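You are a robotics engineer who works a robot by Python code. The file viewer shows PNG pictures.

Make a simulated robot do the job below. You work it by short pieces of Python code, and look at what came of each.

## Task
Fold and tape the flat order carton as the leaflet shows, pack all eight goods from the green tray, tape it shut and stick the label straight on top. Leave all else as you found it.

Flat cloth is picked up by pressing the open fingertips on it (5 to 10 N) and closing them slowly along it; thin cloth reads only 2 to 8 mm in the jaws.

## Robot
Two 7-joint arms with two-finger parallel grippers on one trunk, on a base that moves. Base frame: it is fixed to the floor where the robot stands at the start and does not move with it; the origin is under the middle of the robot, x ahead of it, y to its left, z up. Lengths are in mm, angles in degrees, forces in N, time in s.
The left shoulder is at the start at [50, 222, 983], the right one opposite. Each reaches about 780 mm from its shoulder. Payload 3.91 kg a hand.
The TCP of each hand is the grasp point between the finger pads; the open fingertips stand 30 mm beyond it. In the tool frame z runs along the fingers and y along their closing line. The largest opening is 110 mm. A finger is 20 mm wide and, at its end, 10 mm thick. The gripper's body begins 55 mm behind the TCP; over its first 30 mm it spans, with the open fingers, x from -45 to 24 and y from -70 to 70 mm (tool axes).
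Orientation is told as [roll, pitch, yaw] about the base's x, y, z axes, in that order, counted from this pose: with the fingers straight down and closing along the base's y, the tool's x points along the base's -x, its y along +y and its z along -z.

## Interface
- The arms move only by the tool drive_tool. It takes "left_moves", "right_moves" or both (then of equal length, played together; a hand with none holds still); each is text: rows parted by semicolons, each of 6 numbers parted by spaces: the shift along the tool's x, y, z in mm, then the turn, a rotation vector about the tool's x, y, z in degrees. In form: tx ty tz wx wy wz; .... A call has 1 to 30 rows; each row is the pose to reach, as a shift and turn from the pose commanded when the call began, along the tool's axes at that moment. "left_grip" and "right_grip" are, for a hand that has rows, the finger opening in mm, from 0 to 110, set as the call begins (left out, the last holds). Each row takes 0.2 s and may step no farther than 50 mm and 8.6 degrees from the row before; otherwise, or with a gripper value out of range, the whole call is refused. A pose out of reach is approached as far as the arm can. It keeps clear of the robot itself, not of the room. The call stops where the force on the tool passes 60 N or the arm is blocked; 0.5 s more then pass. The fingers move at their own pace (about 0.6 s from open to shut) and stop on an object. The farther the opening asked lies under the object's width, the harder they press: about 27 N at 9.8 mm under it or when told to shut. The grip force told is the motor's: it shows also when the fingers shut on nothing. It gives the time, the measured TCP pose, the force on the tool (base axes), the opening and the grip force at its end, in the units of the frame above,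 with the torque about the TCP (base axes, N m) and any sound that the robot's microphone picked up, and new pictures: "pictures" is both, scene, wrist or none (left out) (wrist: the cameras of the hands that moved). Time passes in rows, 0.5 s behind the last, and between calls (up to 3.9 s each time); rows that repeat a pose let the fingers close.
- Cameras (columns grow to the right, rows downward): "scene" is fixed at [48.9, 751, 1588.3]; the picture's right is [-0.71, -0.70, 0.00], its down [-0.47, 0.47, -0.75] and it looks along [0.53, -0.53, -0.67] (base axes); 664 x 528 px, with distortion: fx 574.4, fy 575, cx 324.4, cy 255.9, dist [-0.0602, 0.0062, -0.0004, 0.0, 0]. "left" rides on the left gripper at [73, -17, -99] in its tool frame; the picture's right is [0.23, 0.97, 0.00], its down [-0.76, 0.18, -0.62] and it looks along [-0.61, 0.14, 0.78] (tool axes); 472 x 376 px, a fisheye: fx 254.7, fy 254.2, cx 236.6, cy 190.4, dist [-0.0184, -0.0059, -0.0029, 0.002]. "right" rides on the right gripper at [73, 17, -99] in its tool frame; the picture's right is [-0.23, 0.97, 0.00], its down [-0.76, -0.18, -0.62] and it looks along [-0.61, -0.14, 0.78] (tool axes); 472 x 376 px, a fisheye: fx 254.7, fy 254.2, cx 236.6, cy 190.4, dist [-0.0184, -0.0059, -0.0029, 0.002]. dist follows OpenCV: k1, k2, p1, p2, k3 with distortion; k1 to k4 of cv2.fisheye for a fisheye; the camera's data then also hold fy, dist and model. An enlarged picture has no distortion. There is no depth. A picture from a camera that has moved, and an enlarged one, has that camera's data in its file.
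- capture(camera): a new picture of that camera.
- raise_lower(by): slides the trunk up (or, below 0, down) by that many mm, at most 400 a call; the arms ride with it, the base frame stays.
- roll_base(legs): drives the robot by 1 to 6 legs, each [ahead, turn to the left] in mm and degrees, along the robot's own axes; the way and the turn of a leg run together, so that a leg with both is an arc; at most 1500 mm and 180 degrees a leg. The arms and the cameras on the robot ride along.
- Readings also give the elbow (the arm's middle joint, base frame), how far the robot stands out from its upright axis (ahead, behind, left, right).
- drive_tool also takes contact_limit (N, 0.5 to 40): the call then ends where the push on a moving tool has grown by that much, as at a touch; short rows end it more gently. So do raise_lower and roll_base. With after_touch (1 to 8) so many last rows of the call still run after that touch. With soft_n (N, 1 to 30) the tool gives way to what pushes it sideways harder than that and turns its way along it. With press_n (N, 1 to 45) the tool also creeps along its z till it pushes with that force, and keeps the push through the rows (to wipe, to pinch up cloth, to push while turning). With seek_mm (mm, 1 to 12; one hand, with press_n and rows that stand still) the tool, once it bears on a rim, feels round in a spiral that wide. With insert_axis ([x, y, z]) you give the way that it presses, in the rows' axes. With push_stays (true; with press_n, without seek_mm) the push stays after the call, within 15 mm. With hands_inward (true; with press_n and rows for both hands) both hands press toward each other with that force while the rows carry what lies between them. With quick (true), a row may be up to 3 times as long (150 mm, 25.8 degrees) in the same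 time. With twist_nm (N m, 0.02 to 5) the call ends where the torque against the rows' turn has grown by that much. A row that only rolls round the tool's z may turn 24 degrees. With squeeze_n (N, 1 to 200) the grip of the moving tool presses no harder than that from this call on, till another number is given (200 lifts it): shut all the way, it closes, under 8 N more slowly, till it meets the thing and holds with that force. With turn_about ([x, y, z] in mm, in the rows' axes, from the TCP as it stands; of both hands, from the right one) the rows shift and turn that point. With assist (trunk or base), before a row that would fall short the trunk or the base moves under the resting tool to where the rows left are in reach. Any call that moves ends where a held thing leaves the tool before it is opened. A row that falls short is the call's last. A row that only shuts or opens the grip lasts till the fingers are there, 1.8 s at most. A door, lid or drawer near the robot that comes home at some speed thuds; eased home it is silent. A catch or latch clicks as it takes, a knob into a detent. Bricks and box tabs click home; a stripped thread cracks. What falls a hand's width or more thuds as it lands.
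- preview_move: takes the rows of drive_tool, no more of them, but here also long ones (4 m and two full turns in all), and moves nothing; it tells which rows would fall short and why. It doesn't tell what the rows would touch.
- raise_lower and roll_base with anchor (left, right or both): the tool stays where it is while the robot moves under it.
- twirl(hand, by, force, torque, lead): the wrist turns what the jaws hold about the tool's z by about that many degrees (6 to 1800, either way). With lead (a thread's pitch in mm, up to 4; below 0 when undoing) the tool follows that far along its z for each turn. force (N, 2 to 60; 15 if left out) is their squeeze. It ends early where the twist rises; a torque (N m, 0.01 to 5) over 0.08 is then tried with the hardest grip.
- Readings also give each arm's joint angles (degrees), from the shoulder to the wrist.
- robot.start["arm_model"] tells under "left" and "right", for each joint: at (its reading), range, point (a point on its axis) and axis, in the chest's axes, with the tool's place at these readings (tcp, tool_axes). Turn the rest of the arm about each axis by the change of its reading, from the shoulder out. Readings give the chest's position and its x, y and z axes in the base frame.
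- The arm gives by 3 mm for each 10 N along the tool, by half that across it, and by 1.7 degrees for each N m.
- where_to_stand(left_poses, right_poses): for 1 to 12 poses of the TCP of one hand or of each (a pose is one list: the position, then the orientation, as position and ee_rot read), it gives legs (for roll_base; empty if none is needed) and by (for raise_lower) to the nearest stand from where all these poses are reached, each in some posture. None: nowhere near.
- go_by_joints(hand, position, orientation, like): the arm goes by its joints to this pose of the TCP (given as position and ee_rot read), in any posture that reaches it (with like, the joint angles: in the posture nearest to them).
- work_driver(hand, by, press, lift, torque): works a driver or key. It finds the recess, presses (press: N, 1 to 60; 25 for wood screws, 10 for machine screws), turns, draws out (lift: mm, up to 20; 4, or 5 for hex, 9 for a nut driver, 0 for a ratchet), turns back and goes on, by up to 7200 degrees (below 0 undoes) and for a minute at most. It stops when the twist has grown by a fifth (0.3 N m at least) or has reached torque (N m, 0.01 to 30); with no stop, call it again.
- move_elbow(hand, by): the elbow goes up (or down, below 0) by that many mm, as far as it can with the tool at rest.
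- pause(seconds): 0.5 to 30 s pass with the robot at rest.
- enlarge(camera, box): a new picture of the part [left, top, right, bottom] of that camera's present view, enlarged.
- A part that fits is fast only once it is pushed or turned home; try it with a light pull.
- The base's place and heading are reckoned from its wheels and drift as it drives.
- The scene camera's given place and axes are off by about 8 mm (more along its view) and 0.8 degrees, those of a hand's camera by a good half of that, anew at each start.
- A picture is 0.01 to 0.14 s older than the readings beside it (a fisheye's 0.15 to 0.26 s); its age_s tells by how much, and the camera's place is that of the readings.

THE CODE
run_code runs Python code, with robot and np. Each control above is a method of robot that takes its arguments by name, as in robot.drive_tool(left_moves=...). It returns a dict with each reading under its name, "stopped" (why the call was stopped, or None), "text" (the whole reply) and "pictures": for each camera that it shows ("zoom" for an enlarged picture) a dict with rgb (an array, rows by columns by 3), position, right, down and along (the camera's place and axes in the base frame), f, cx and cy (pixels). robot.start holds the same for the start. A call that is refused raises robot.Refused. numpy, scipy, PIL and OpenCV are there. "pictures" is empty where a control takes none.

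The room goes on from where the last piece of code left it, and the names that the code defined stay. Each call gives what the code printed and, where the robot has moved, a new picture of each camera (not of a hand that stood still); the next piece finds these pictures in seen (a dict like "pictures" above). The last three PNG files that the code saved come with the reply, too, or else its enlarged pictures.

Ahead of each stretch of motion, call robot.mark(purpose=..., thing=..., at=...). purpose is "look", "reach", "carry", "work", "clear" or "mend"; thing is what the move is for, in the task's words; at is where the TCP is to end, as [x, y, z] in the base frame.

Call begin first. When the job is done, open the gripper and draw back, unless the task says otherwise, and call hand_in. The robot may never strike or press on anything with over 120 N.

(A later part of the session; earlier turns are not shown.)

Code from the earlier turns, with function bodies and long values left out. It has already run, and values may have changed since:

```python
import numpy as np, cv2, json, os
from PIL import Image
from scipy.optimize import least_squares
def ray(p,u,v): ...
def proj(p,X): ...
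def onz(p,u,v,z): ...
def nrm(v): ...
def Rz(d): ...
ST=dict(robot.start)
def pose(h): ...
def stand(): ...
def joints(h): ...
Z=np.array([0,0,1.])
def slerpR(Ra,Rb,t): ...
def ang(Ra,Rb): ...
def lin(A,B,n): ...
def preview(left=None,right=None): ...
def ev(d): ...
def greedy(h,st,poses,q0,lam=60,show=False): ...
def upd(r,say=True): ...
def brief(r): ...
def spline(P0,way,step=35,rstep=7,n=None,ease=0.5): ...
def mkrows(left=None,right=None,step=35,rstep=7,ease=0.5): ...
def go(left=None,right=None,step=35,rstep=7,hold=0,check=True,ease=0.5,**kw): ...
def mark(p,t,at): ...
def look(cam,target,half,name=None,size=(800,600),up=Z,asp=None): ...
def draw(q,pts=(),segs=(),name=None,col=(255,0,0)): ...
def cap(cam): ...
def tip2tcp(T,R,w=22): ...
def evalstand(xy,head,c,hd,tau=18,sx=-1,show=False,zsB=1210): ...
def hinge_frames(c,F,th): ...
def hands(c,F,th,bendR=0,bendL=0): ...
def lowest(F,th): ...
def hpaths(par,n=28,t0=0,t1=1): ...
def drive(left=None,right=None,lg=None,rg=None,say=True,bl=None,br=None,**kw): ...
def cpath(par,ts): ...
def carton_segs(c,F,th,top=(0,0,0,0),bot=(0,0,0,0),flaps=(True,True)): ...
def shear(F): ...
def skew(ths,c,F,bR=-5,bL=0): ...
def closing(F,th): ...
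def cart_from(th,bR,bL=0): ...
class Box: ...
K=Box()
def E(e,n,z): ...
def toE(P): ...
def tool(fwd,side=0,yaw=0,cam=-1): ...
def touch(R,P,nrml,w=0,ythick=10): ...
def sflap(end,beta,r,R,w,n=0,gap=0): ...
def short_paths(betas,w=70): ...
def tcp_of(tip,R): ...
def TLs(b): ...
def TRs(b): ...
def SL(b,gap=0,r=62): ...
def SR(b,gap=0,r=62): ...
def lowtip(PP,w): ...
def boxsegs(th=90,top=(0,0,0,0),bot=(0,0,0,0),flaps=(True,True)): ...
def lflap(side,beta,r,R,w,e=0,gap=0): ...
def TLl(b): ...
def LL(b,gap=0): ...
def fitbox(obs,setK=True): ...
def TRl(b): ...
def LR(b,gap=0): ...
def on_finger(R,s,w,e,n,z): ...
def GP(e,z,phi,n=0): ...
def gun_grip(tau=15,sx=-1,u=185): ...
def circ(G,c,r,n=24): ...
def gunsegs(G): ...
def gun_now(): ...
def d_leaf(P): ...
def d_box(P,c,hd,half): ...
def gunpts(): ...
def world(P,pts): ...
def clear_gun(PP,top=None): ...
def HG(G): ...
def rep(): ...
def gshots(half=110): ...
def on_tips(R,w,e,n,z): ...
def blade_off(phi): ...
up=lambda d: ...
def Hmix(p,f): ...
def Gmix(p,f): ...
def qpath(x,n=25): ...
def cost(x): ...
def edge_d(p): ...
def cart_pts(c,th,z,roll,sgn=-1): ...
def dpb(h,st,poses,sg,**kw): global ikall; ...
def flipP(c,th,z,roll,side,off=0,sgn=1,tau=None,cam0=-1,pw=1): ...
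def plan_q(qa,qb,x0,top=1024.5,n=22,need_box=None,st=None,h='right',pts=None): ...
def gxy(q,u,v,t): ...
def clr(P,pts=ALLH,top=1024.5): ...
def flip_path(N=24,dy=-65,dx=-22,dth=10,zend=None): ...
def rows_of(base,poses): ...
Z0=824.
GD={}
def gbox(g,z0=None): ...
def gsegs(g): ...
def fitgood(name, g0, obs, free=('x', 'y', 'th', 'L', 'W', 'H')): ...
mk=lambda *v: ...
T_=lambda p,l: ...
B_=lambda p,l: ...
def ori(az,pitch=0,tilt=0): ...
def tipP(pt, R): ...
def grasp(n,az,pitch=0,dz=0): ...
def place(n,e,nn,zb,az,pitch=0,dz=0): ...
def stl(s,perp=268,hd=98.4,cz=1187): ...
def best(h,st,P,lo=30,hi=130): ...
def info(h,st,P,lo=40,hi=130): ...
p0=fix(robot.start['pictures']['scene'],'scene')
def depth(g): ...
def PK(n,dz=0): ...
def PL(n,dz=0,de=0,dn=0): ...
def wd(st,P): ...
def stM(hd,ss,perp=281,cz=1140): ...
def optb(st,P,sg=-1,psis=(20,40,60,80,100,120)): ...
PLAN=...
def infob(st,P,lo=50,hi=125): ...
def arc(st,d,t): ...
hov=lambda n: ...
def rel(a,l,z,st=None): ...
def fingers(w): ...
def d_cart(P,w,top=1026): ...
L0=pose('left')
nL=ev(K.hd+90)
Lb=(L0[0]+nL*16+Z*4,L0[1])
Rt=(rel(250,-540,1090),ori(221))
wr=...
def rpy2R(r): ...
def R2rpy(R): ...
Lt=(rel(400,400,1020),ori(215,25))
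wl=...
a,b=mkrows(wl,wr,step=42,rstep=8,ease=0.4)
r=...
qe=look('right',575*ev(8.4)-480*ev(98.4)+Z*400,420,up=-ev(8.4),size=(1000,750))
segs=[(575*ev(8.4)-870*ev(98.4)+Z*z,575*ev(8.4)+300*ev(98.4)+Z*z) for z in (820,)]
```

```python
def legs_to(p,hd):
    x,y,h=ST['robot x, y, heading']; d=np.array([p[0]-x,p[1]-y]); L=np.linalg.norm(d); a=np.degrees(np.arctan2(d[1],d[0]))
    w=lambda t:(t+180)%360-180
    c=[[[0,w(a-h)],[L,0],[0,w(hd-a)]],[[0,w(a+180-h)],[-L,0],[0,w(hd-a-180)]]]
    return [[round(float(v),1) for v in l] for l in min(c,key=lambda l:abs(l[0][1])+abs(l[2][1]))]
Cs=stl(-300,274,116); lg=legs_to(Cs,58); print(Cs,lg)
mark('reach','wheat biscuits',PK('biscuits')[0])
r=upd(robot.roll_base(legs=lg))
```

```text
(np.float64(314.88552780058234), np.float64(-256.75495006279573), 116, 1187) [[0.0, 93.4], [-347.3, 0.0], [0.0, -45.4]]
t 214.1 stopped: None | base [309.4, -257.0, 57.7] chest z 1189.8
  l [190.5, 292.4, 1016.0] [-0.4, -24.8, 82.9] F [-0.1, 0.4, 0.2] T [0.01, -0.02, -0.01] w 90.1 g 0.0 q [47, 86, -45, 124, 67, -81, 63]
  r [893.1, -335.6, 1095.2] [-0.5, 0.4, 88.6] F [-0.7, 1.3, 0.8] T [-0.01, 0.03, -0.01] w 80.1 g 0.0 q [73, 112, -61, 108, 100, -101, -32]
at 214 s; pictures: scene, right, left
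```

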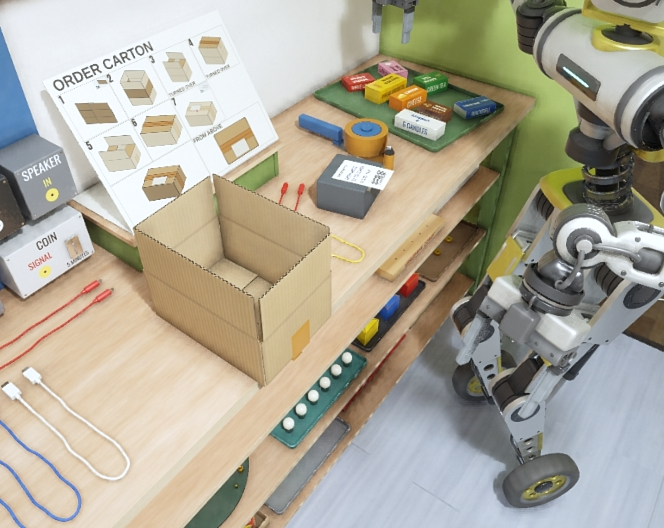

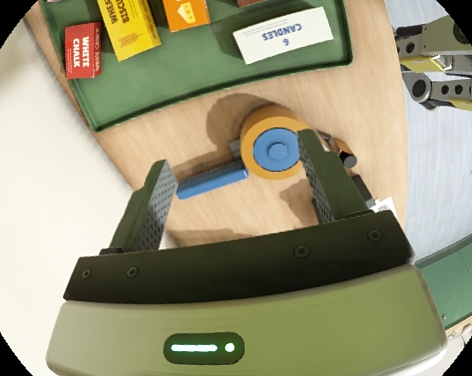

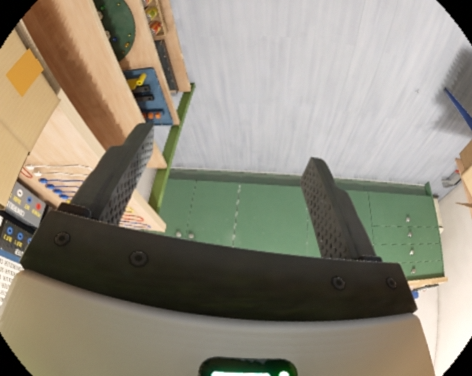

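```python
Hb=PK('biscuits',75)
mark('reach','wheat biscuits',PK('biscuits')[0])
r=go(None,[Hb],step=38,rg=76,ease=0.7)
qs=look('scene',E(0,0,930),215,size=(1100,950))
def csegs(top=True):
    S=[]; zt_=K.zh+92; zs=K.zh+87.5
    for s in (1,-1):
        S+=[(E(-130.5,s*92.5,zt_),E(130.5,s*92.5,zt_)),(E(s*132,-89,zs),E(s*132,89,zs))]
    return S
C8=[E(a*133.5,b_*94,z) for z in (820,K.zh) for a,b_ in [(-1,-1),(-1,1),(1,1),(1,-1)]]
draw(qs,segs=csegs()+[(C8[i],C8[i+4]) for i in range(3)]+[(C8[0],C8[1]),(C8[1],C8[2]),(C8[4],C8[5]),(C8[5],C8[6])],name='z1.png')
g=GD['biscuits']; qh=look('right',[g['x'],g['y'],Z0+g['H']],150,up=ev(89),size=(1000,800))
draw(qh,segs=sum([gsegs(GD[k])[:4] for k in GD],[]),name='z2.png')
```

```text
t 215.8 stopped: None | base [309.4, -257.0, 57.7] chest z 1189.8
  l [190.7, 292.3, 1016.1] [-0.4, -24.8, 82.9] F [0.0, -0.1, 0.7] T [0.02, 0.02, -0.02] w 90.1 g 0.1 q [47, 86, -45, 124, 67, -81, 63]
  r [1016.2, -469.3, 946.4] [0.0, 0.2, 89.1] F [0.1, 0.3, 0.0] T [-0.01, 0.0, -0.02] w 75.9 g 0.1 q [69, 105, -89, 66, 103, -74, -71]
  > right joints allow a turn about the tool's z of: [240.0, -100.0]
at 216 s; pictures: scene, right, z1.png, z2.png
```

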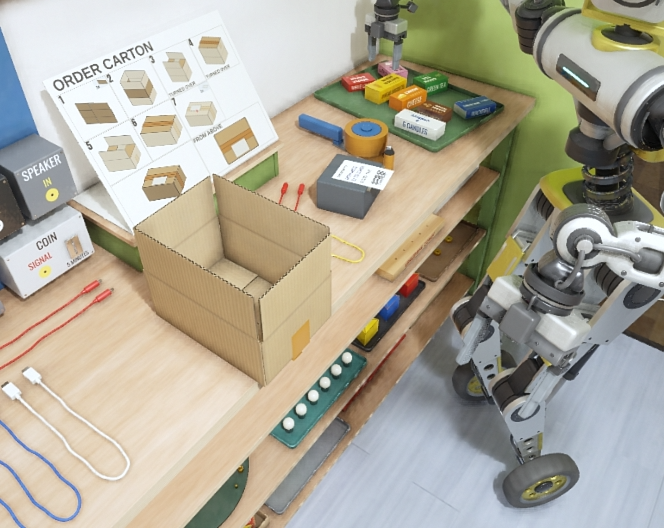

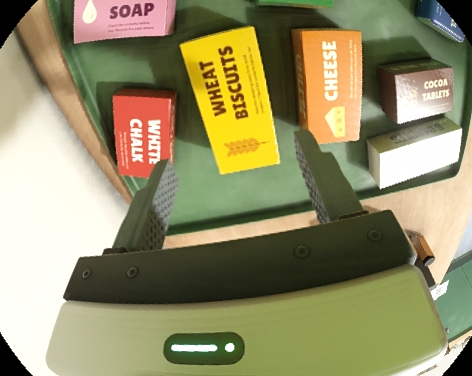

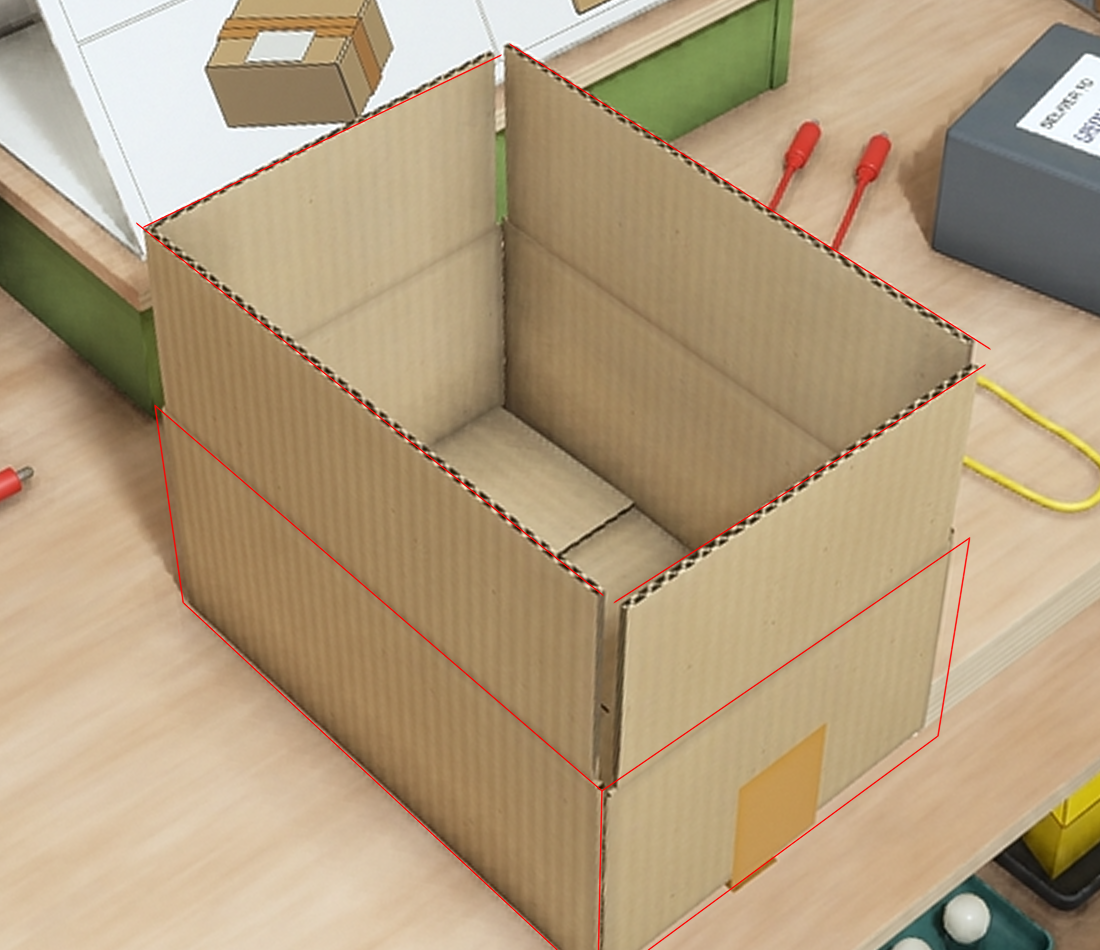

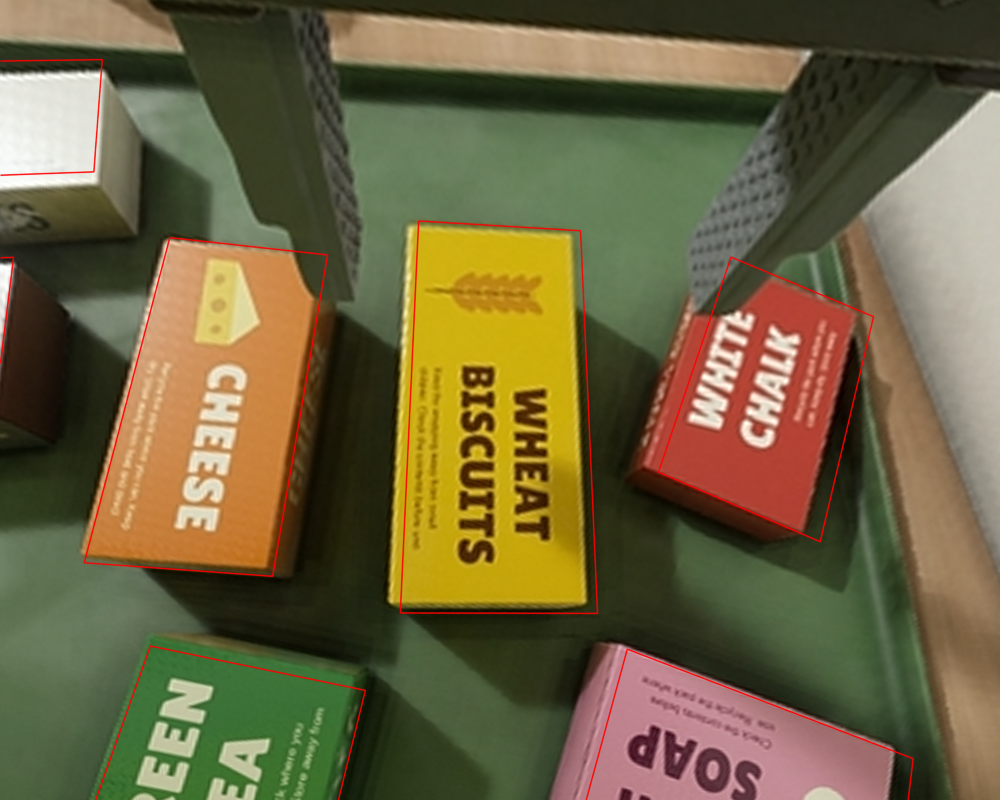

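```python
from scipy.ndimage import map_coordinates, gaussian_filter
def edge_pts(q,segs,rng=12,n=14,sig=1.6,trim=0.12):
    im=gaussian_filter(q['rgb'].astype(float),(sig,sig,0)); out=[]; H_,W_=im.shape[:2]
    for i,(A,B) in enumerate(segs):
        for t in np.linspace(trim,1-trim,n):
            X=A+(B-A)*t; u,u2=proj(q,[X,X+nrm(B-A)]); d=(u2-u)/np.linalg.norm(u2-u); nn=np.array([-d[1],d[0]]); s=np.arange(-rng,rng+.01,.5)
            P=u+s[:,None]*nn
            if P.min()<2 or P[:,0].max()>W_-3 or P[:,1].max()>H_-3: continue
            v=np.mean([np.stack([map_coordinates(im[...,c],[P[:,1]+k*d[1],P[:,0]+k*d[0]],order=1) for c in range(3)],1) for k in (-4,-2,0,2,4)],0)
            gm=np.linalg.norm(np.gradient(v,axis=0),axis=1)*np.exp(-(s/rng)**2*0.7); k=gm.argmax()
            if 0<k<len(s)-1: out.append((i,P[k],gm[k]))
    return out
def refit(name,q,free=('x','y','th'),rng=(16,8),show=None):
    g=GD[name]; old=dict(g)
    for rg_ in rng:
        pts=edge_pts(q,gsegs(g)[:4],rg_); rays=[ray(q,*p) for i,p,w in pts]
        def res(x):
            g.update(zip(free,x)); S=gsegs(g)[:4]; r=[]
            for (i,p,w),(o,d) in zip(pts,rays):
                A,B=S[i]; X=o+d*(A[2]-o[2])/d[2]; r.append(np.cross(nrm(B-A),X-A)[2])
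            return r
        s=least_squares(res,[g[k] for k in free],loss='soft_l1',f_scale=0.5); res(s.x)
    print(name,{k:(round(g[k],1),round(g[k]-old[k],1)) for k in free},'med res',round(float(np.median(np.abs(s.fun))),2))
    if show: draw(q,segs=gsegs(g)[:4],name=show)
for k in GD: GD[k]['z0']=824.
GS={k:dict(v) for k,v in GD.items()}
refit('biscuits',qh,('x','y','th','z0'),show='z1.png')
refit('cheese',qh,('x','y','th','z0'))
QH1=qh
obs=[(qs,150,231,(130.5,92.5,1025)),(qs,603,594,(-130.5,92.5,1025)),(qs,508,47,(130.5,-92.5,1025)),(qs,971,340,(-130.5,-92.5,1025)),(qs,184,602,(133.5,94,820)),(qs,921,731,(-133.5,-94,820))]
for p,u,v,m in obs: print(m,np.round(toE(onz(p,u,v,m[2])),1))
for uv in [(625,605),(975,368),(492,55),(160,232)]: print(uv,np.round(toE(onz(qs,*uv,1020.5)),1))
```

```text
biscuits {'x': (np.float64(1013.3), np.float64(-2.8)), 'y': (np.float64(-480.8), np.float64(1.2)), 'th': (np.float64(89.1), np.float64(0.1)), 'z0': (np.float64(820.1), np.float64(-3.9))} med res 0.46
cheese {'x': (np.float64(929.7), np.float64(-3.1)), 'y': (np.float64(-477.7), np.float64(2.4)), 'th': (np.float64(85.3), np.float64(-0.0)), 'z0': (np.float64(819.4), np.float64(-4.6))} med res 0.2
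(130.5, 92.5, 1025) [ 122.7   91.5 1025. ]
(-130.5, 92.5, 1025) [-130.3   92.2 1025. ]
(130.5, -92.5, 1025) [ 129.   -90.5 1025. ]
(-130.5, -92.5, 1025) [-123.   -91.1 1025. ]
(133.5, 94, 820) [133.2  93.5 820. ]
(-133.5, -94, 820) [-127.4  -90.7  820. ]
(625, 605) [-135.4   87.2 1020.5]
(975, 368) [-131.   -85.  1020.5]
(492, 55) [ 134.1  -86.1 1020.5]
(160, 232) [ 125.    86.  1020.5]
at 216 s; pictures: z1.png
```

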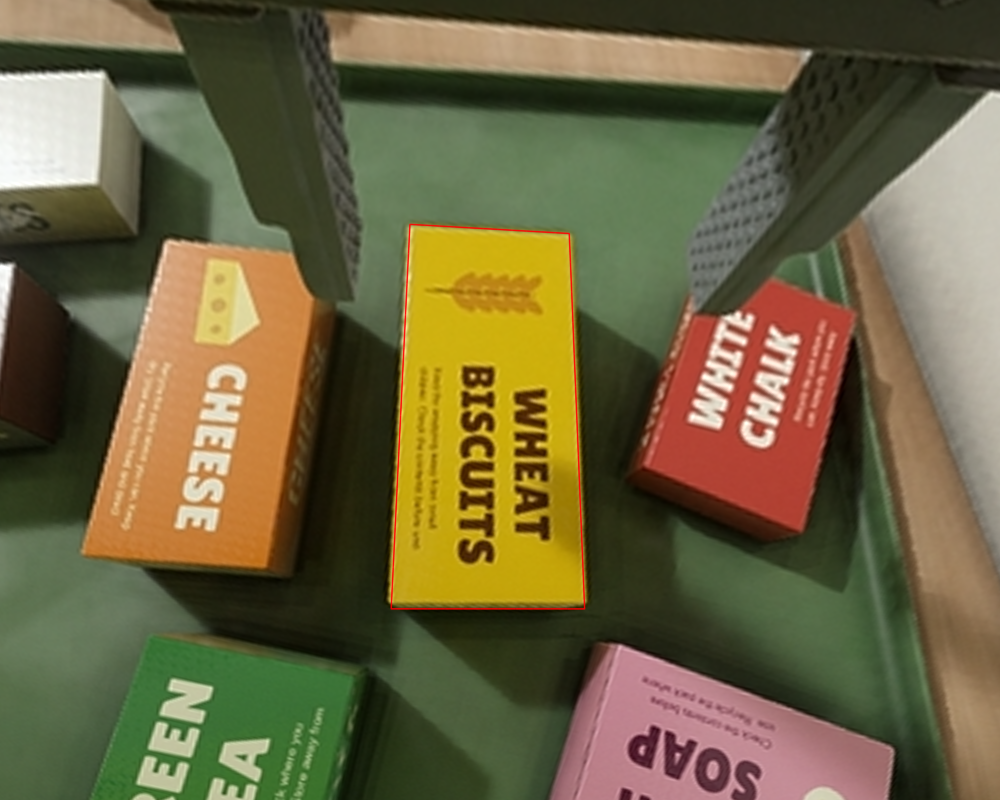

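```python
for k in GD: GD[k]['z0']=822.
K.c=E(-1,0.5,0)
def pick(n,wopen,sq=15):
    P=PK(n); P0=pose('right')
    r=drive(None,spline(P0,[(P[0]+Z*30,P[1]),P],n=5),rg=wopen,say=False)
    if r['stopped']: brief(r); return False
    r=drive(None,[P],rg=0,br=P,squeeze_n=sq)
    w=r['right_width']; PLAN[n]['w']=w; PLAN[n]['grasp']=pose('right')
    print('width',w,'err',np.round(pose('right')[0]-P[0],1))
    return w>20
def carry_pose(n,turn,bear=50,rad=600):
    st=stand(); H=hov(n); p=np.array([st[0],st[1],0])+rad*ev(bear-turn)+Z*H[0][2]
    return p,Rz(-turn)@H[1]
mark('reach','wheat biscuits',PK('biscuits')[0])
if pick('biscuits',70):
    QG1=look('right',[GD['biscuits']['x'],GD['biscuits']['y'],861],150,up=ev(89),size=(1000,800))
    draw(QG1,segs=gsegs(GD['biscuits'])[:4]+gsegs(GD['cheese'])[:4],name='z1.png')
```

```text
t 218.5 stopped: None | base [309.4, -257.0, 57.7] chest z 1189.8
  l [190.8, 292.3, 1016.0] [-0.4, -24.8, 82.9] F [0.2, -0.1, 0.3] T [0.02, 0.0, -0.01] w 90.1 g 0.0 q [47, 86, -45, 124, 67, -81, 63]
  r [1013.6, -470.0, 871.5] [-0.3, -0.1, 89.3] F [-0.1, 0.2, 0.5] T [0.0, 0.01, 0.02] w 53.9 g 15.8 q [66, 99, -102, 62, 112, -60, -75]
  > left_mean force: [0.03, -0.15, 0.03]
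  > right_mean force: [0.05, 0.02, -0.13]
  > right joints allow a turn about the tool's z of: [240.0, -90.0]
width 53.9 err [ 0.1 -1.2  0.2]
at 219 s; pictures: scene, right, z1.png
```

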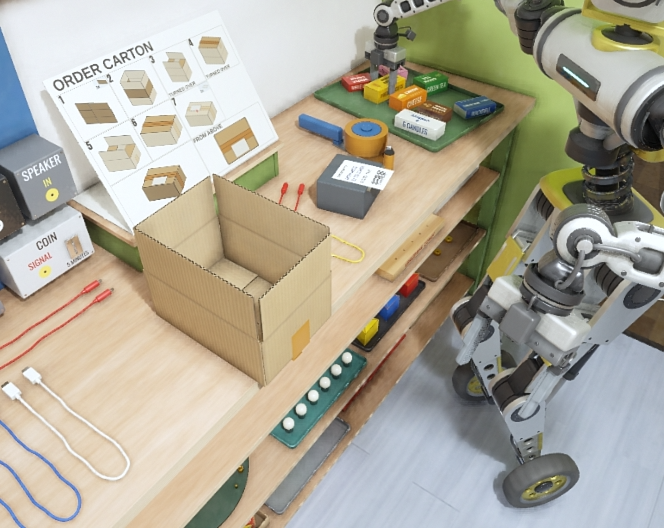

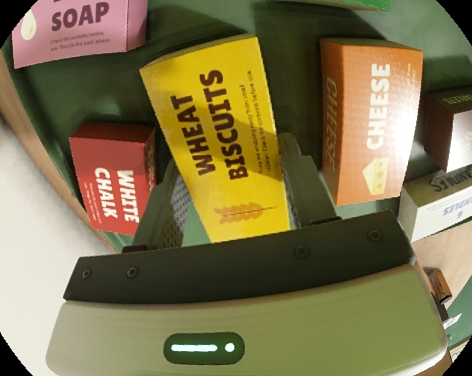

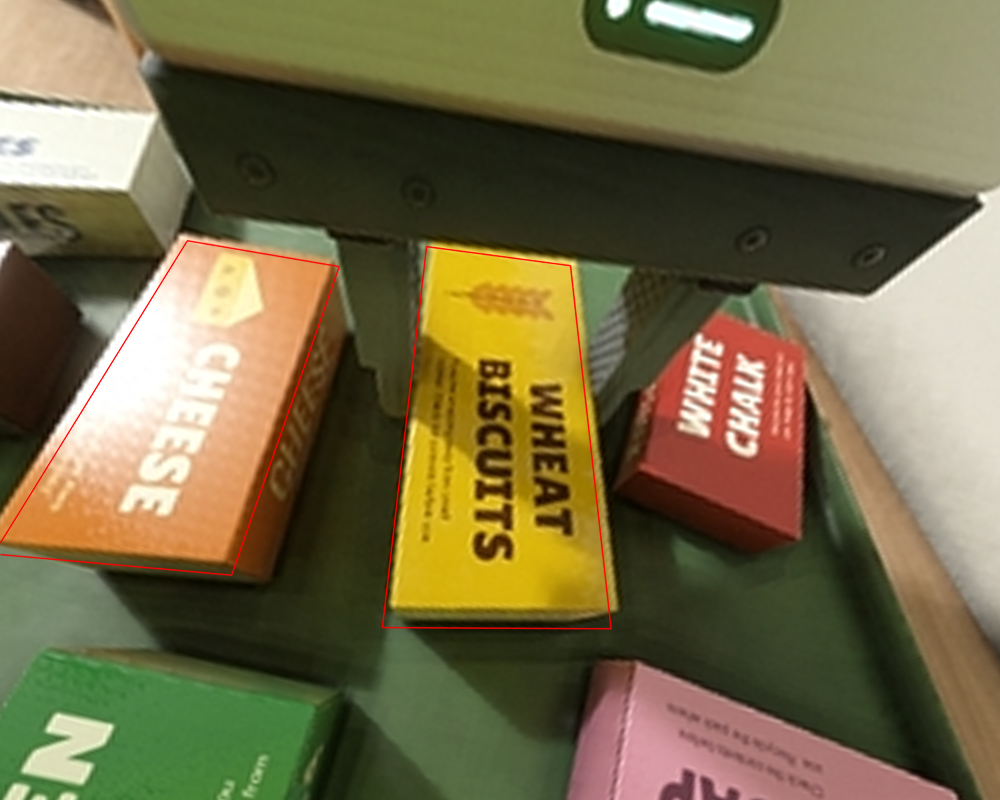

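```python
def refit2(name,qq,free):
    g=GD[name]; old=dict(g)
    for rg_ in (16,8):
        pts=[(q,)+p for q in qq for p in edge_pts(q,gsegs(g)[:4],rg_)]; rays=[ray(q,*p) for q,i,p,w in pts]
        def res(x):
            g.update(zip(free,x)); S=gsegs(g)[:4]; r=[]
            for (q,i,p,w),(o,d) in zip(pts,rays):
                A,B=S[i]; X=o+d*(A[2]-o[2])/d[2]; r.append(np.cross(nrm(B-A),X-A)[2])
            return r
        s=least_squares(res,[g[k] for k in free],loss='soft_l1',f_scale=0.5); res(s.x)
    print(name,{k:(round(float(g[k]),1),round(float(g[k]-old[k]),1)) for k in free},'med res',round(float(np.median(np.abs(s.fun))),2)); g.update(old)
refit2('cheese',[QH1,QG1],('x','y','th','z0','L','W'))
def to_carton(n,turn,d=0):
    P0=pose('right'); Cp=carry_pose(n,turn)
    mark('carry',NAMES[n],PL(n)[0])
    r=go(None,[(P0[0]+Z*55,P0[1]),Cp],step=40,ease=0.6,say=False)
    if r is None or r['stopped']: print('STOP',r and r['text']); return False
    print('load',r['right_contact_force'],r['right_width'])
    r=upd(robot.roll_base(legs=[[d,turn]]),False)
    if r['stopped']: brief(r); return False
    r=go(None,[hov(n)],step=38,ease=0.8); return r
NAMES=dict(biscuits='wheat biscuits',soap='bath soap',tea='green tea',chalk='white chalk',mackerel='mackerel',cocoa='cocoa tablets',candles='candles',cheese='cheese')
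def hand_segs(P,w):
    p,R=P; S=[]
    for s in (1,-1):
        c=[p+R@[x,s*w/2,30] for x in (10,-10)]; S+=[(c[0],c[1])]
    c=[p+R@[x,y,-55] for x,y in ((24,70),(24,-70),(-24,-70),(-24,70))]; S+=[(c[i],c[(i+1)%4]) for i in range(4)]
    return S
def csegs():
    S=[]; zt_=K.zh+92; zs=K.zh+87.5; sk=-0.038
    for s in (1,-1):
        S+=[(E(-126.5+sk*s*92,s*92,zt_),E(126.5+sk*s*92,s*92,zt_)),(E(s*131.5-sk*86,-86,zs),E(s*131.5+sk*86,86,zs))]
    return S
def cshots():
    qh=look('right',E(0,30,1000),175,up=ev(K.hd+90),size=(900,750)); a=draw(qh,segs=csegs())
    qs=look('scene',E(0,0,1040),200,size=(900,750)); b=draw(qs,segs=csegs()+hand_segs(pose('right'),ST['right_width']))
    Image.fromarray(a).save('z1.png'); Image.fromarray(b).save('z2.png'); return qh,qs
if to_carton('biscuits',58.3): qh,qs=cshots()
```

```text
cheese {'x': (934.2, 4.5), 'y': (-482.9, -5.1), 'th': (85.4, 0.1), 'z0': (834.3, 12.3), 'L': (91.9, -8.5), 'W': (45.2, -4.0)} med res 0.32
load [0.1, 0.4, -0.6] 53.8
t 226.0 stopped: None | base [308.6, -254.2, 116.2] chest z 1191.7
  l [-221.4, -72.1, 1016.9] [-0.5, -24.9, 141.2] F [0.3, 0.2, -0.5] T [-0.04, 0.02, 0.01] w 90.1 g 0.0 q [46, 86, -45, 124, 66, -80, 63]
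  r [644.0, 388.8, 1096.2] [0.1, 0.2, 97.9] F [-0.5, -0.7, -0.3] T [0.0, 0.0, -0.03] w 53.8 g 15.6 q [80, 67, -50, 56, 68, -113, 2]
  > right joints allow a turn about the tool's z of: [170.0, -170.0]
at 226 s; pictures: scene, right, left, z1.png, z2.png
```

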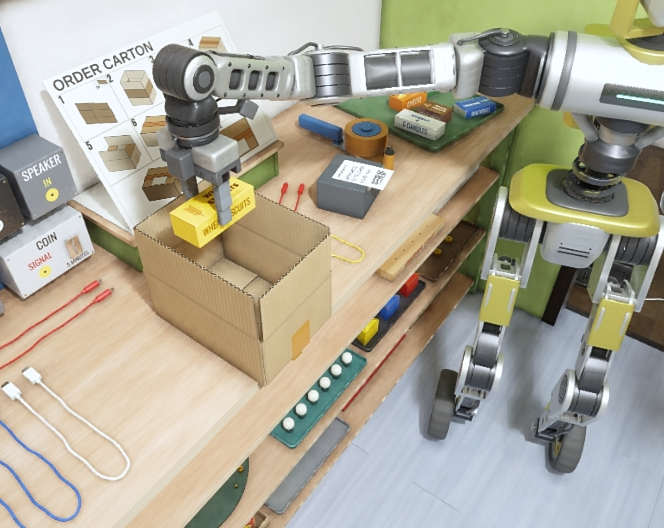

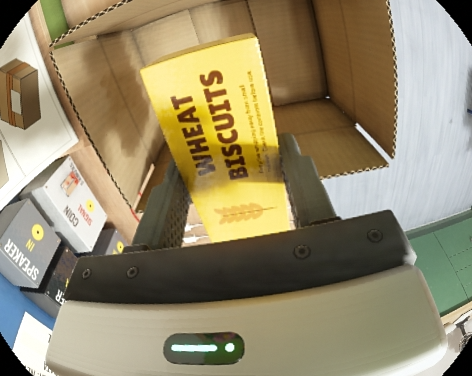

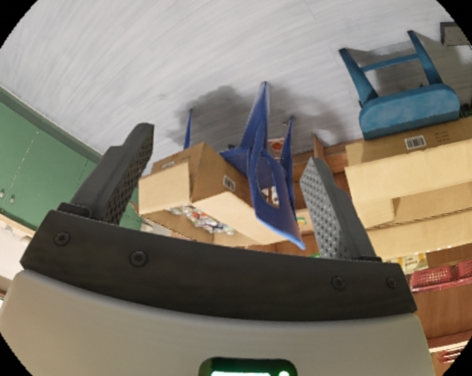

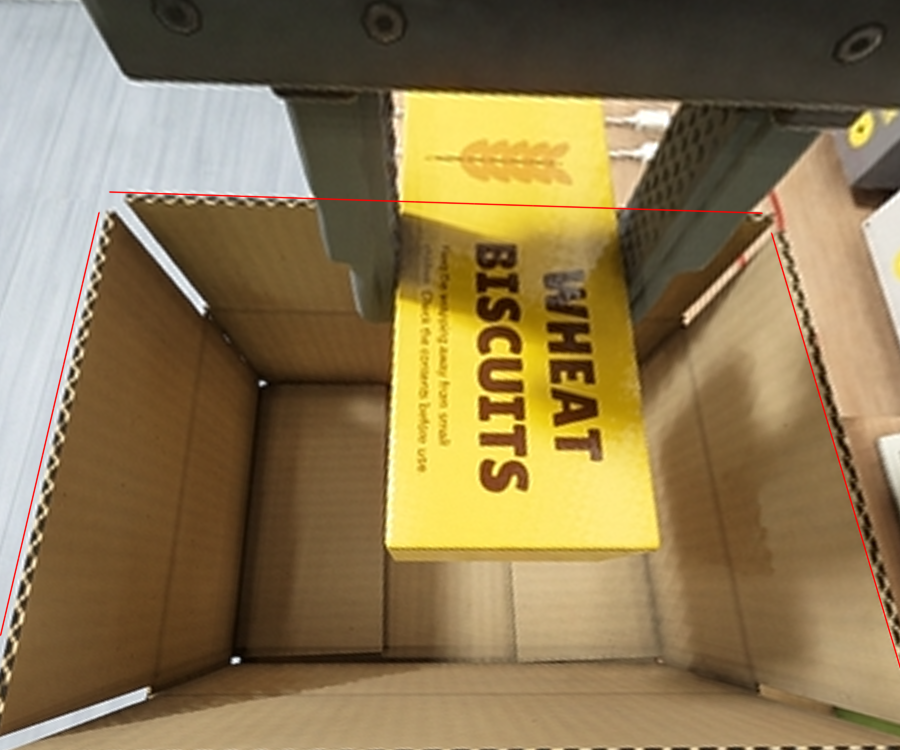

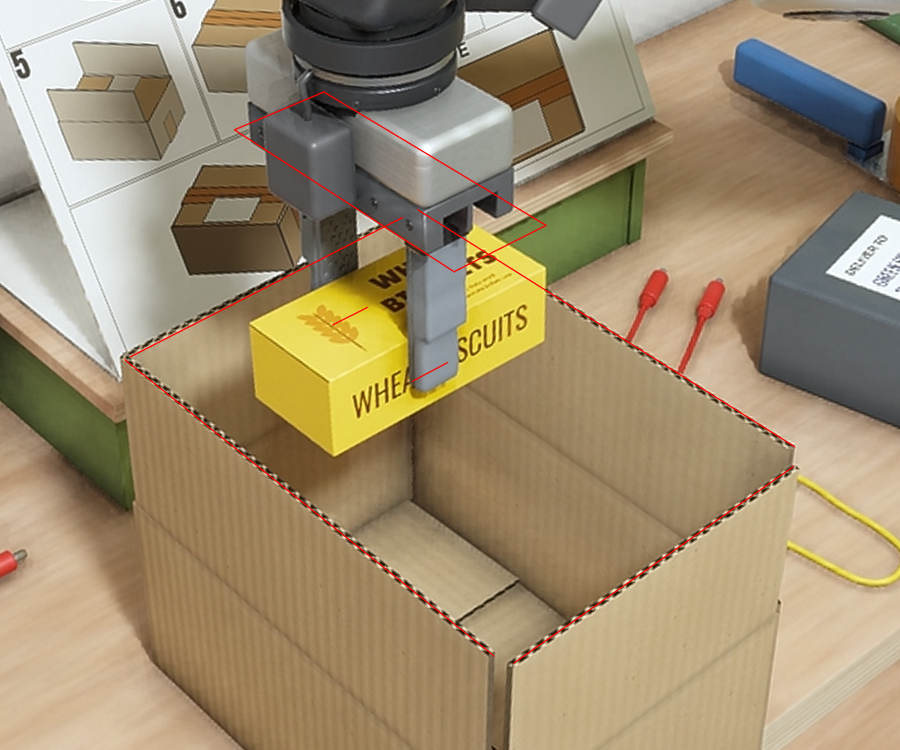

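```python
ph=cap('right'); p_,R_=pose('right')
for uv in [(63,298),(78,258),(391,210),(415,265)]:
    o,d=ray(ph,*uv); o=R_.T@(o-p_); d=R_.T@d; print(uv,'x=20',np.round(o+d*(20-o[0])/d[0],1),'z=-55',np.round(o+d*(-55-o[2])/d[2],1))
K.c=E(2,-0.5,0)
for n in ('biscuits','chalk','cheese'): PLAN[n]['e']=13
for n in ('soap','mackerel','candles'): PLAN[n]['e']=-62
def forearm():
    p,R=pose('right'); w=p-190*R[:,2]; el=np.array(ST['right_elbow']); a,b=toE(w),toE(el); t=(-92-a[1])/(b[1]-a[1]); X=a+(b-a)*t
    print('forearm axis over the right flap at',np.round(X),'elbow',np.round(el))
mark('carry','wheat biscuits',PL('biscuits')[0])
r=go(None,[PL('biscuits',150),PL('biscuits',16)],step=38,ease=0.9); forearm()
q=look('scene',E(0,-40,1000),200,size=(900,750),name='z1.png')
```

```text
(63, 298) x=20 [ 20.  -57.5 -74.3] z=-55 [ -16.6 -106.9  -55. ]
(78, 258) x=20 [ 20.  -58.3 -55.4] z=-55 [ 19.5 -59.  -55. ]
(391, 210) x=20 [ 20.   54.9 -54.7] z=-55 [ 20.3  54.7 -55. ]
(415, 265) x=20 [ 20.   53.4 -75.7] z=-55 [-21.2  78.4 -55. ]
t 227.8 stopped: None | base [308.6, -254.2, 116.2] chest z 1191.4
  l [-221.4, -72.1, 1016.9] [-0.5, -24.9, 141.2] F [0.4, -1.2, -0.4] T [-0.01, 0.02, -0.03] w 90.1 g 0.1 q [46, 86, -45, 124, 66, -80, 63]
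  r [648.2, 388.4, 889.2] [-0.1, 0.1, 98.0] F [-0.3, -0.6, -1.4] T [0.03, -0.02, 0.02] w 53.8 g 15.5 q [53, 67, -55, 54, 78, -82, 2]
  > right joints allow a turn about the tool's z of: [170.0, -170.0]
forearm axis over the right flap at [   6.  -92. 1097.] elbow [ 677.  105. 1121.]
at 228 s; pictures: scene, right, z1.png
```

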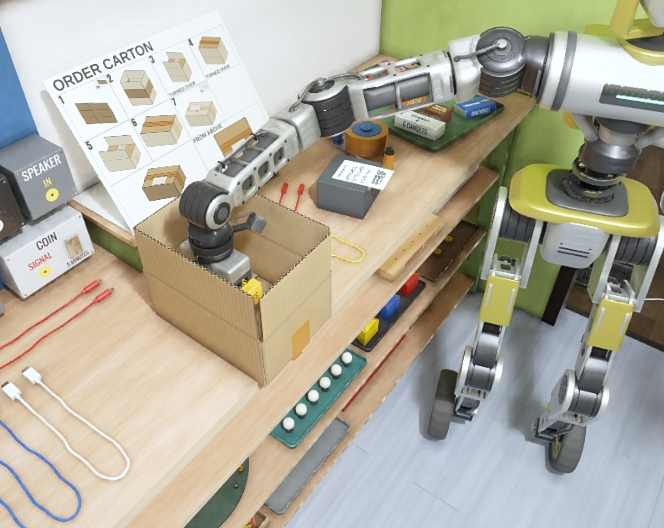

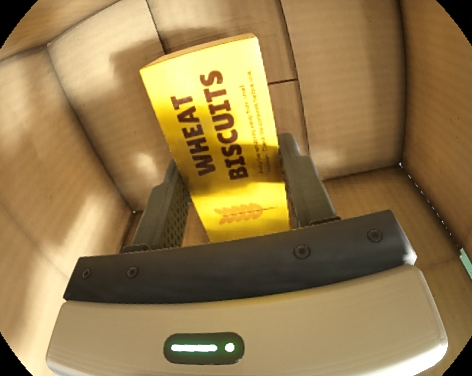

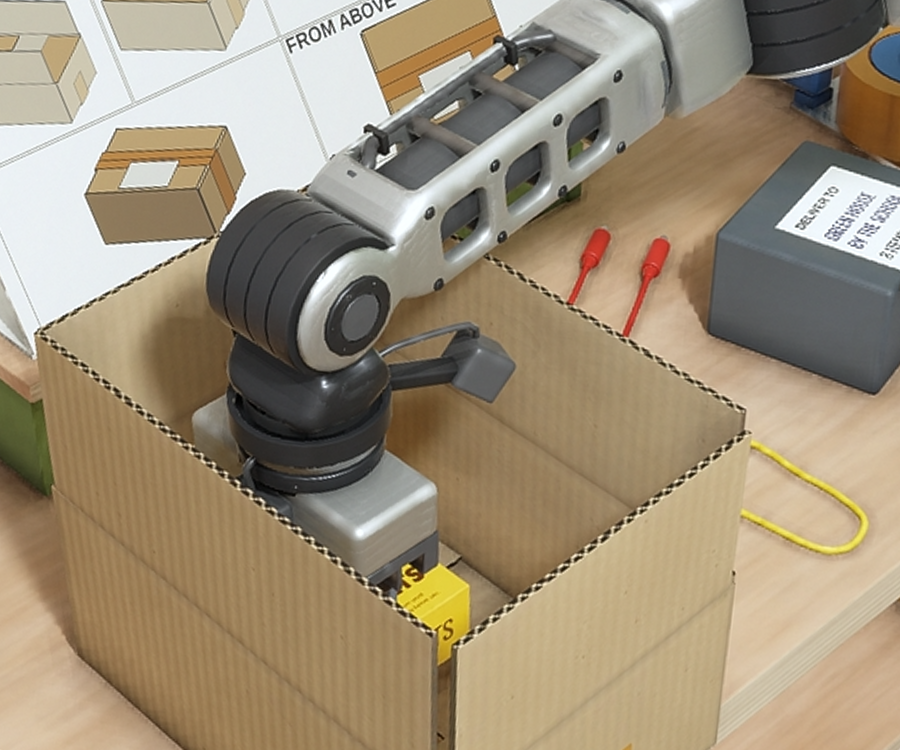

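```python
def setdown(n,over=6):
    P0=pose('right'); P=PL(n,-over); k=max(2,int(round((P0[0][2]-P[0][2])/5)))
    r=drive(None,lin(P0,P,k),contact_limit=3,say=False)
    print('stopped:',(r['stopped'] or '')[:40],'height vs plan',round(pose('right')[0][2]-PL(n)[0][2],1),'F',r['right_contact_force'],'T',r['right_torque'],'at',np.round(toE(pose('right')[0]),1))
    return r
r=setdown('biscuits')
q=look('right',E(13,15,840),150,up=ev(98),size=(900,750),name='z1.png')
```

```text
stopped: stopped in row 5 (right hand): the force height vs plan 3.3 F [-1.1, 0.1, -1.4] T [0.03, 0.03, -0.03] at [ 13.4  28.3 875.6]
at 229 s; pictures: scene, right, z1.png
```

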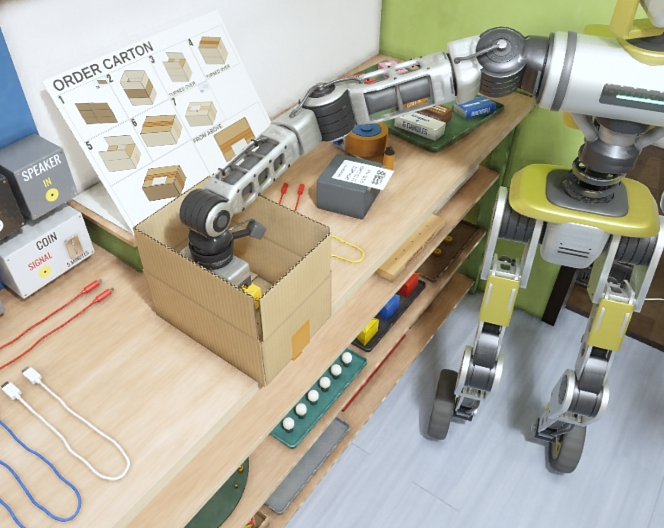

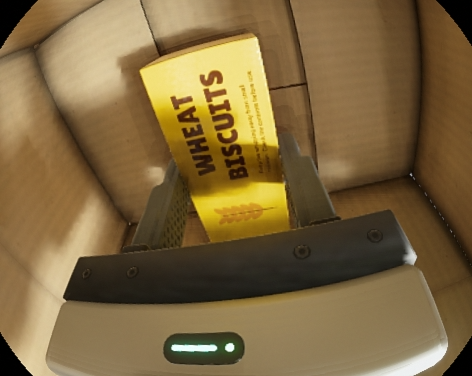

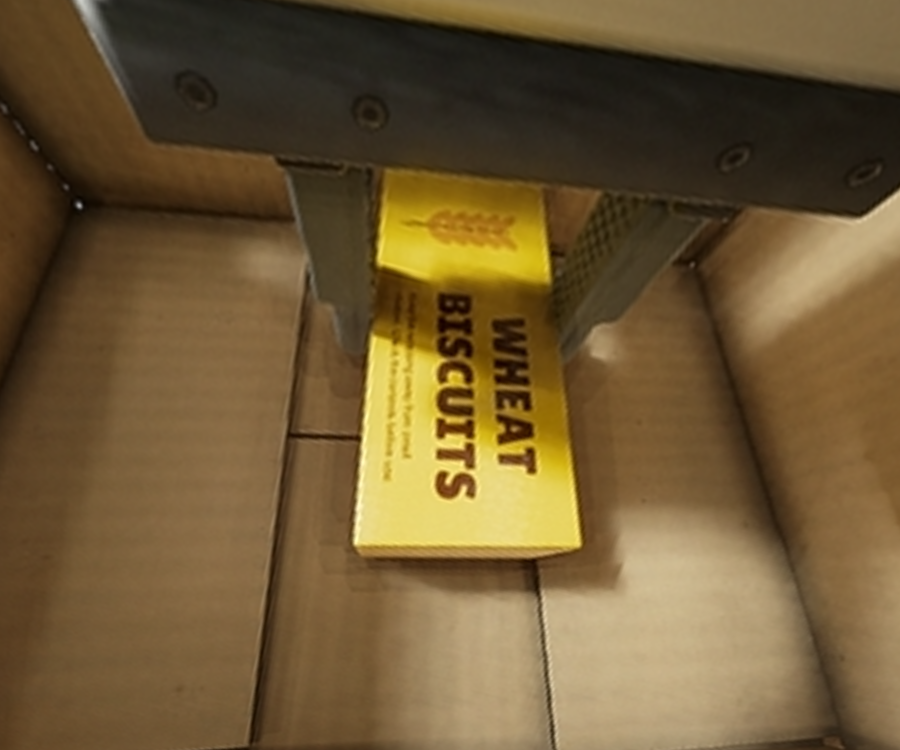

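```python
for nm,uv,z in [('near flap edge',(252,745),826),('near flap edge',(304,260),826),('far flap edge',(553,735),826),('far flap edge',(538,570),826),('corner nl',(78,206),826),('corner fl',(693,265),826),('seam',(290,436),823),('bis top',(355,546),865.5),('bis top',(580,546),865.5)]:
    print(nm,np.round(toE(onz(q,*uv,z)),1))
```

```text
near flap edge [-36.2 -85.9 826. ]
near flap edge [-43.   67.4 826. ]
far flap edge [ 43.8 -86.5 826. ]
far flap edge [ 43.  -44.4 826. ]
corner nl [-129.2   83.6  826. ]
corner fl [126.4  83.4 826. ]
seam [-38.9  -3.1 823. ]
bis top [-12.2 -40.6 865.5]
bis top [ 41.1 -40.  865.5]
at 229 s; pictures: none, as the robot has not moved
```

```python
P0=pose('right'); e_=ev(K.hd)
mark('carry','wheat biscuits',P0[0]-e_*5.5-Z*3)
r=drive(None,[(P0[0]-e_*5.5,P0[1]),(P0[0]-e_*5.5-Z*3.2,P0[1])],say=False); print(r['right_contact_force'],toE(pose('right')[0]))
for n in ('biscuits','chalk','cheese'): PLAN[n]['e']=9
for n in ('soap','mackerel','candles'): PLAN[n]['e']=-63
def leave(n,wopen,nxt,turn,de=0):
    """open, rise out of the carton, and take the pose in which the base turns"""
    P0=pose('right'); st=stand(); zt_=1085
    Pa=(P0[0]+Z*45,P0[1]); Pb=(np.r_[(P0[0]+de*ev(K.hd))[:2],zt_-40],P0[1]); Pc=(np.r_[(P0[0]+de*ev(K.hd)-12*ev(K.hd+90))[:2],zt_],P0[1])
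    way=[Pa,Pb,Pc]
    if nxt: way.append((np.array([st[0],st[1],0])+590*ev(46)+Z*1085,slerpR(P0[1],Rz(-turn)@PK(nxt)[1],0.3)))
    b=[P0]*2+spline(P0,way,40,7.5,ease=0.6)
    rr=preview(None,b)
    if 'every row' not in rr['text']: print(rr['text']); return None
    mark('clear',NAMES[n],b[-1][0]); return drive(None,b,rg=wopen)
r=leave('biscuits',64,'soap',-40)
q=look('scene',E(0,0,900),170,size=(900,750),name='z1.png')
```

```text
[-0.8, 0.6, -1.5] [  9.18  27.15 871.7 ]
t 234.0 stopped: None | base [308.6, -254.2, 116.2] chest z 1191.6
  l [-221.4, -71.9, 1016.8] [-0.5, -24.9, 141.2] F [0.4, -0.2, 0.6] T [0.0, -0.06, 0.01] w 90.1 g 0.1 q [46, 86, -45, 124, 66, -80, 63]
  r [721.2, 164.9, 1083.9] [0.3, -0.2, 74.5] F [0.2, -0.1, 0.6] T [0.02, -0.03, -0.03] w 64.0 g 0.0 q [67, 123, -64, 109, 104, -92, 31]
  > right joints allow a turn about the tool's z of: [160.0, -200.0]
at 234 s; pictures: scene, right, z1.png
```

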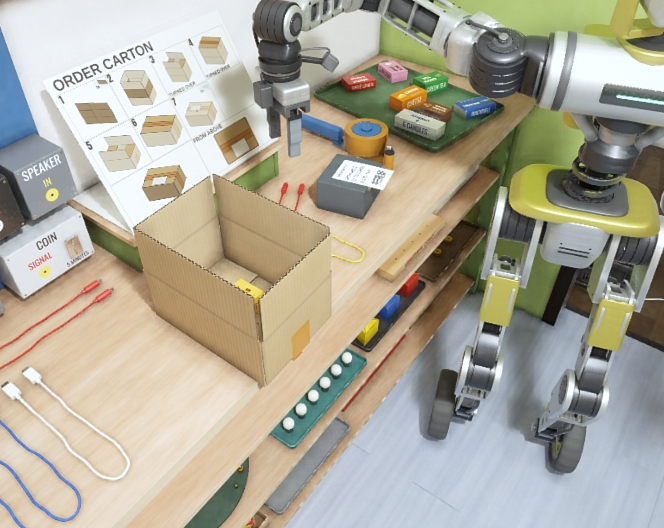

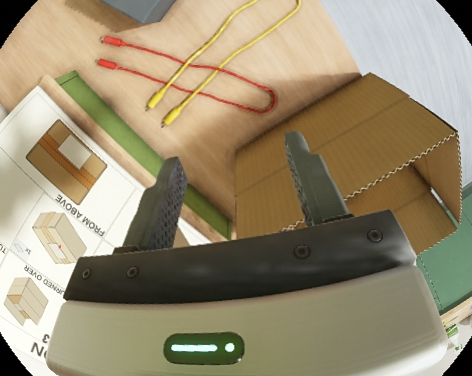

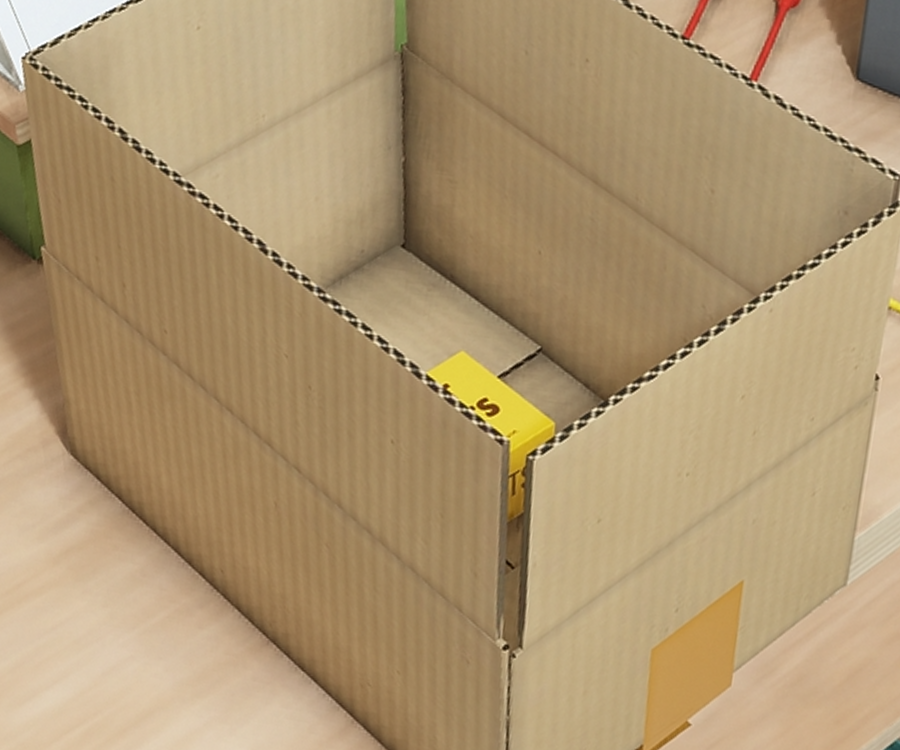

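```python
for k in GD: GD[k]['z0']=822.5
for d,t in [(-170,-36),(-180,-36),(-170,-32),(-190,-34)]:
    T=arc(stand(),d,t); print(d,t,np.round(T),round(np.array([T[0],T[1],0])@ev(8.4)),round(np.array([T[0],T[1],0])@ev(98.4)),{n:(infob(T,PK(n)),infob(T,PK(n,70))) for n in ('soap','chalk')})
```

```text
-170 -36 [ 335. -423.   80. 1192.] 269 -467 {'soap': ('26(D568 q7 20)', '29(D555 q7 19)'), 'chalk': ('18(D571 q7 -56)', '41(D557 q7 -53)')}
-180 -36 [ 336. -432.   80. 1192.] 269 -477 {'soap': ('25(D564 q7 23)', '30(D551 q7 20)'), 'chalk': ('17(D568 q7 -54)', '42(D555 q7 -51)')}
-170 -32 [ 341. -422.   84. 1192.] 275 -467 {'soap': ('23(D570 q7 17)', '25(D557 q7 16)'), 'chalk': ('28(D568 q7 -57)', '36(D555 q7 -55)')}
-190 -34 [ 341. -442.   82. 1192.] 273 -487 {'soap': ('24(D560 q7 24)', '27(D547 q7 21)'), 'chalk': ('23(D564 q7 -52)', '39(D551 q7 -50)')}
at 234 s; pictures: none, as the robot has not moved
```

```python
def to_tray(n,leg,wopen=76,dz=70):
    mark('reach',NAMES[n],PK(n)[0])
    if leg:
        r=upd(robot.roll_base(legs=[leg]),False)
        if r['stopped']: brief(r); return None
    r=go(None,[PK(n,dz)],step=42,rstep=7.6,rg=wopen,ease=0.7)
    if r is None: return None
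    return tshot(n)
def tshot(n):
    g=GD[n]; R=pose('right')[1]; az=np.degrees(np.arctan2(R[1,0],R[0,0]))
    q=look('right',[g['x'],g['y'],g['z0']+g['H']],130,up=-ev(az),size=(900,750))
    refit(n,q,rng=(24,14,8),show='z1.png'); return q
q=to_tray('soap',[-170,-34])
```

```text
t 238.7 stopped: None | base [334.5, -423.4, 81.8] chest z 1190.7
  l [3.4, 27.7, 1017.7] [-0.4, -24.7, 107.0] F [0.1, 0.0, 0.1] T [0.01, -0.03, 0.0] w 90.1 g 0.2 q [46, 86, -45, 124, 67, -80, 63]
  r [1083.6, -594.7, 935.3] [-0.1, -0.2, -20.6] F [-0.2, 0.2, -0.1] T [-0.01, 0.0, -0.01] w 76.1 g 0.0 q [86, 123, -110, 46, 108, -75, 23]
  > right joints allow a turn about the tool's z of: [150.0, -190.0]
soap {'x': (np.float64(1074.7), np.float64(-7.9)), 'y': (np.float64(-597.0), np.float64(-3.4)), 'th': (np.float64(159.1), np.float64(-0.1))} med res 0.65
at 239 s; pictures: scene, right, left, z1.png
```

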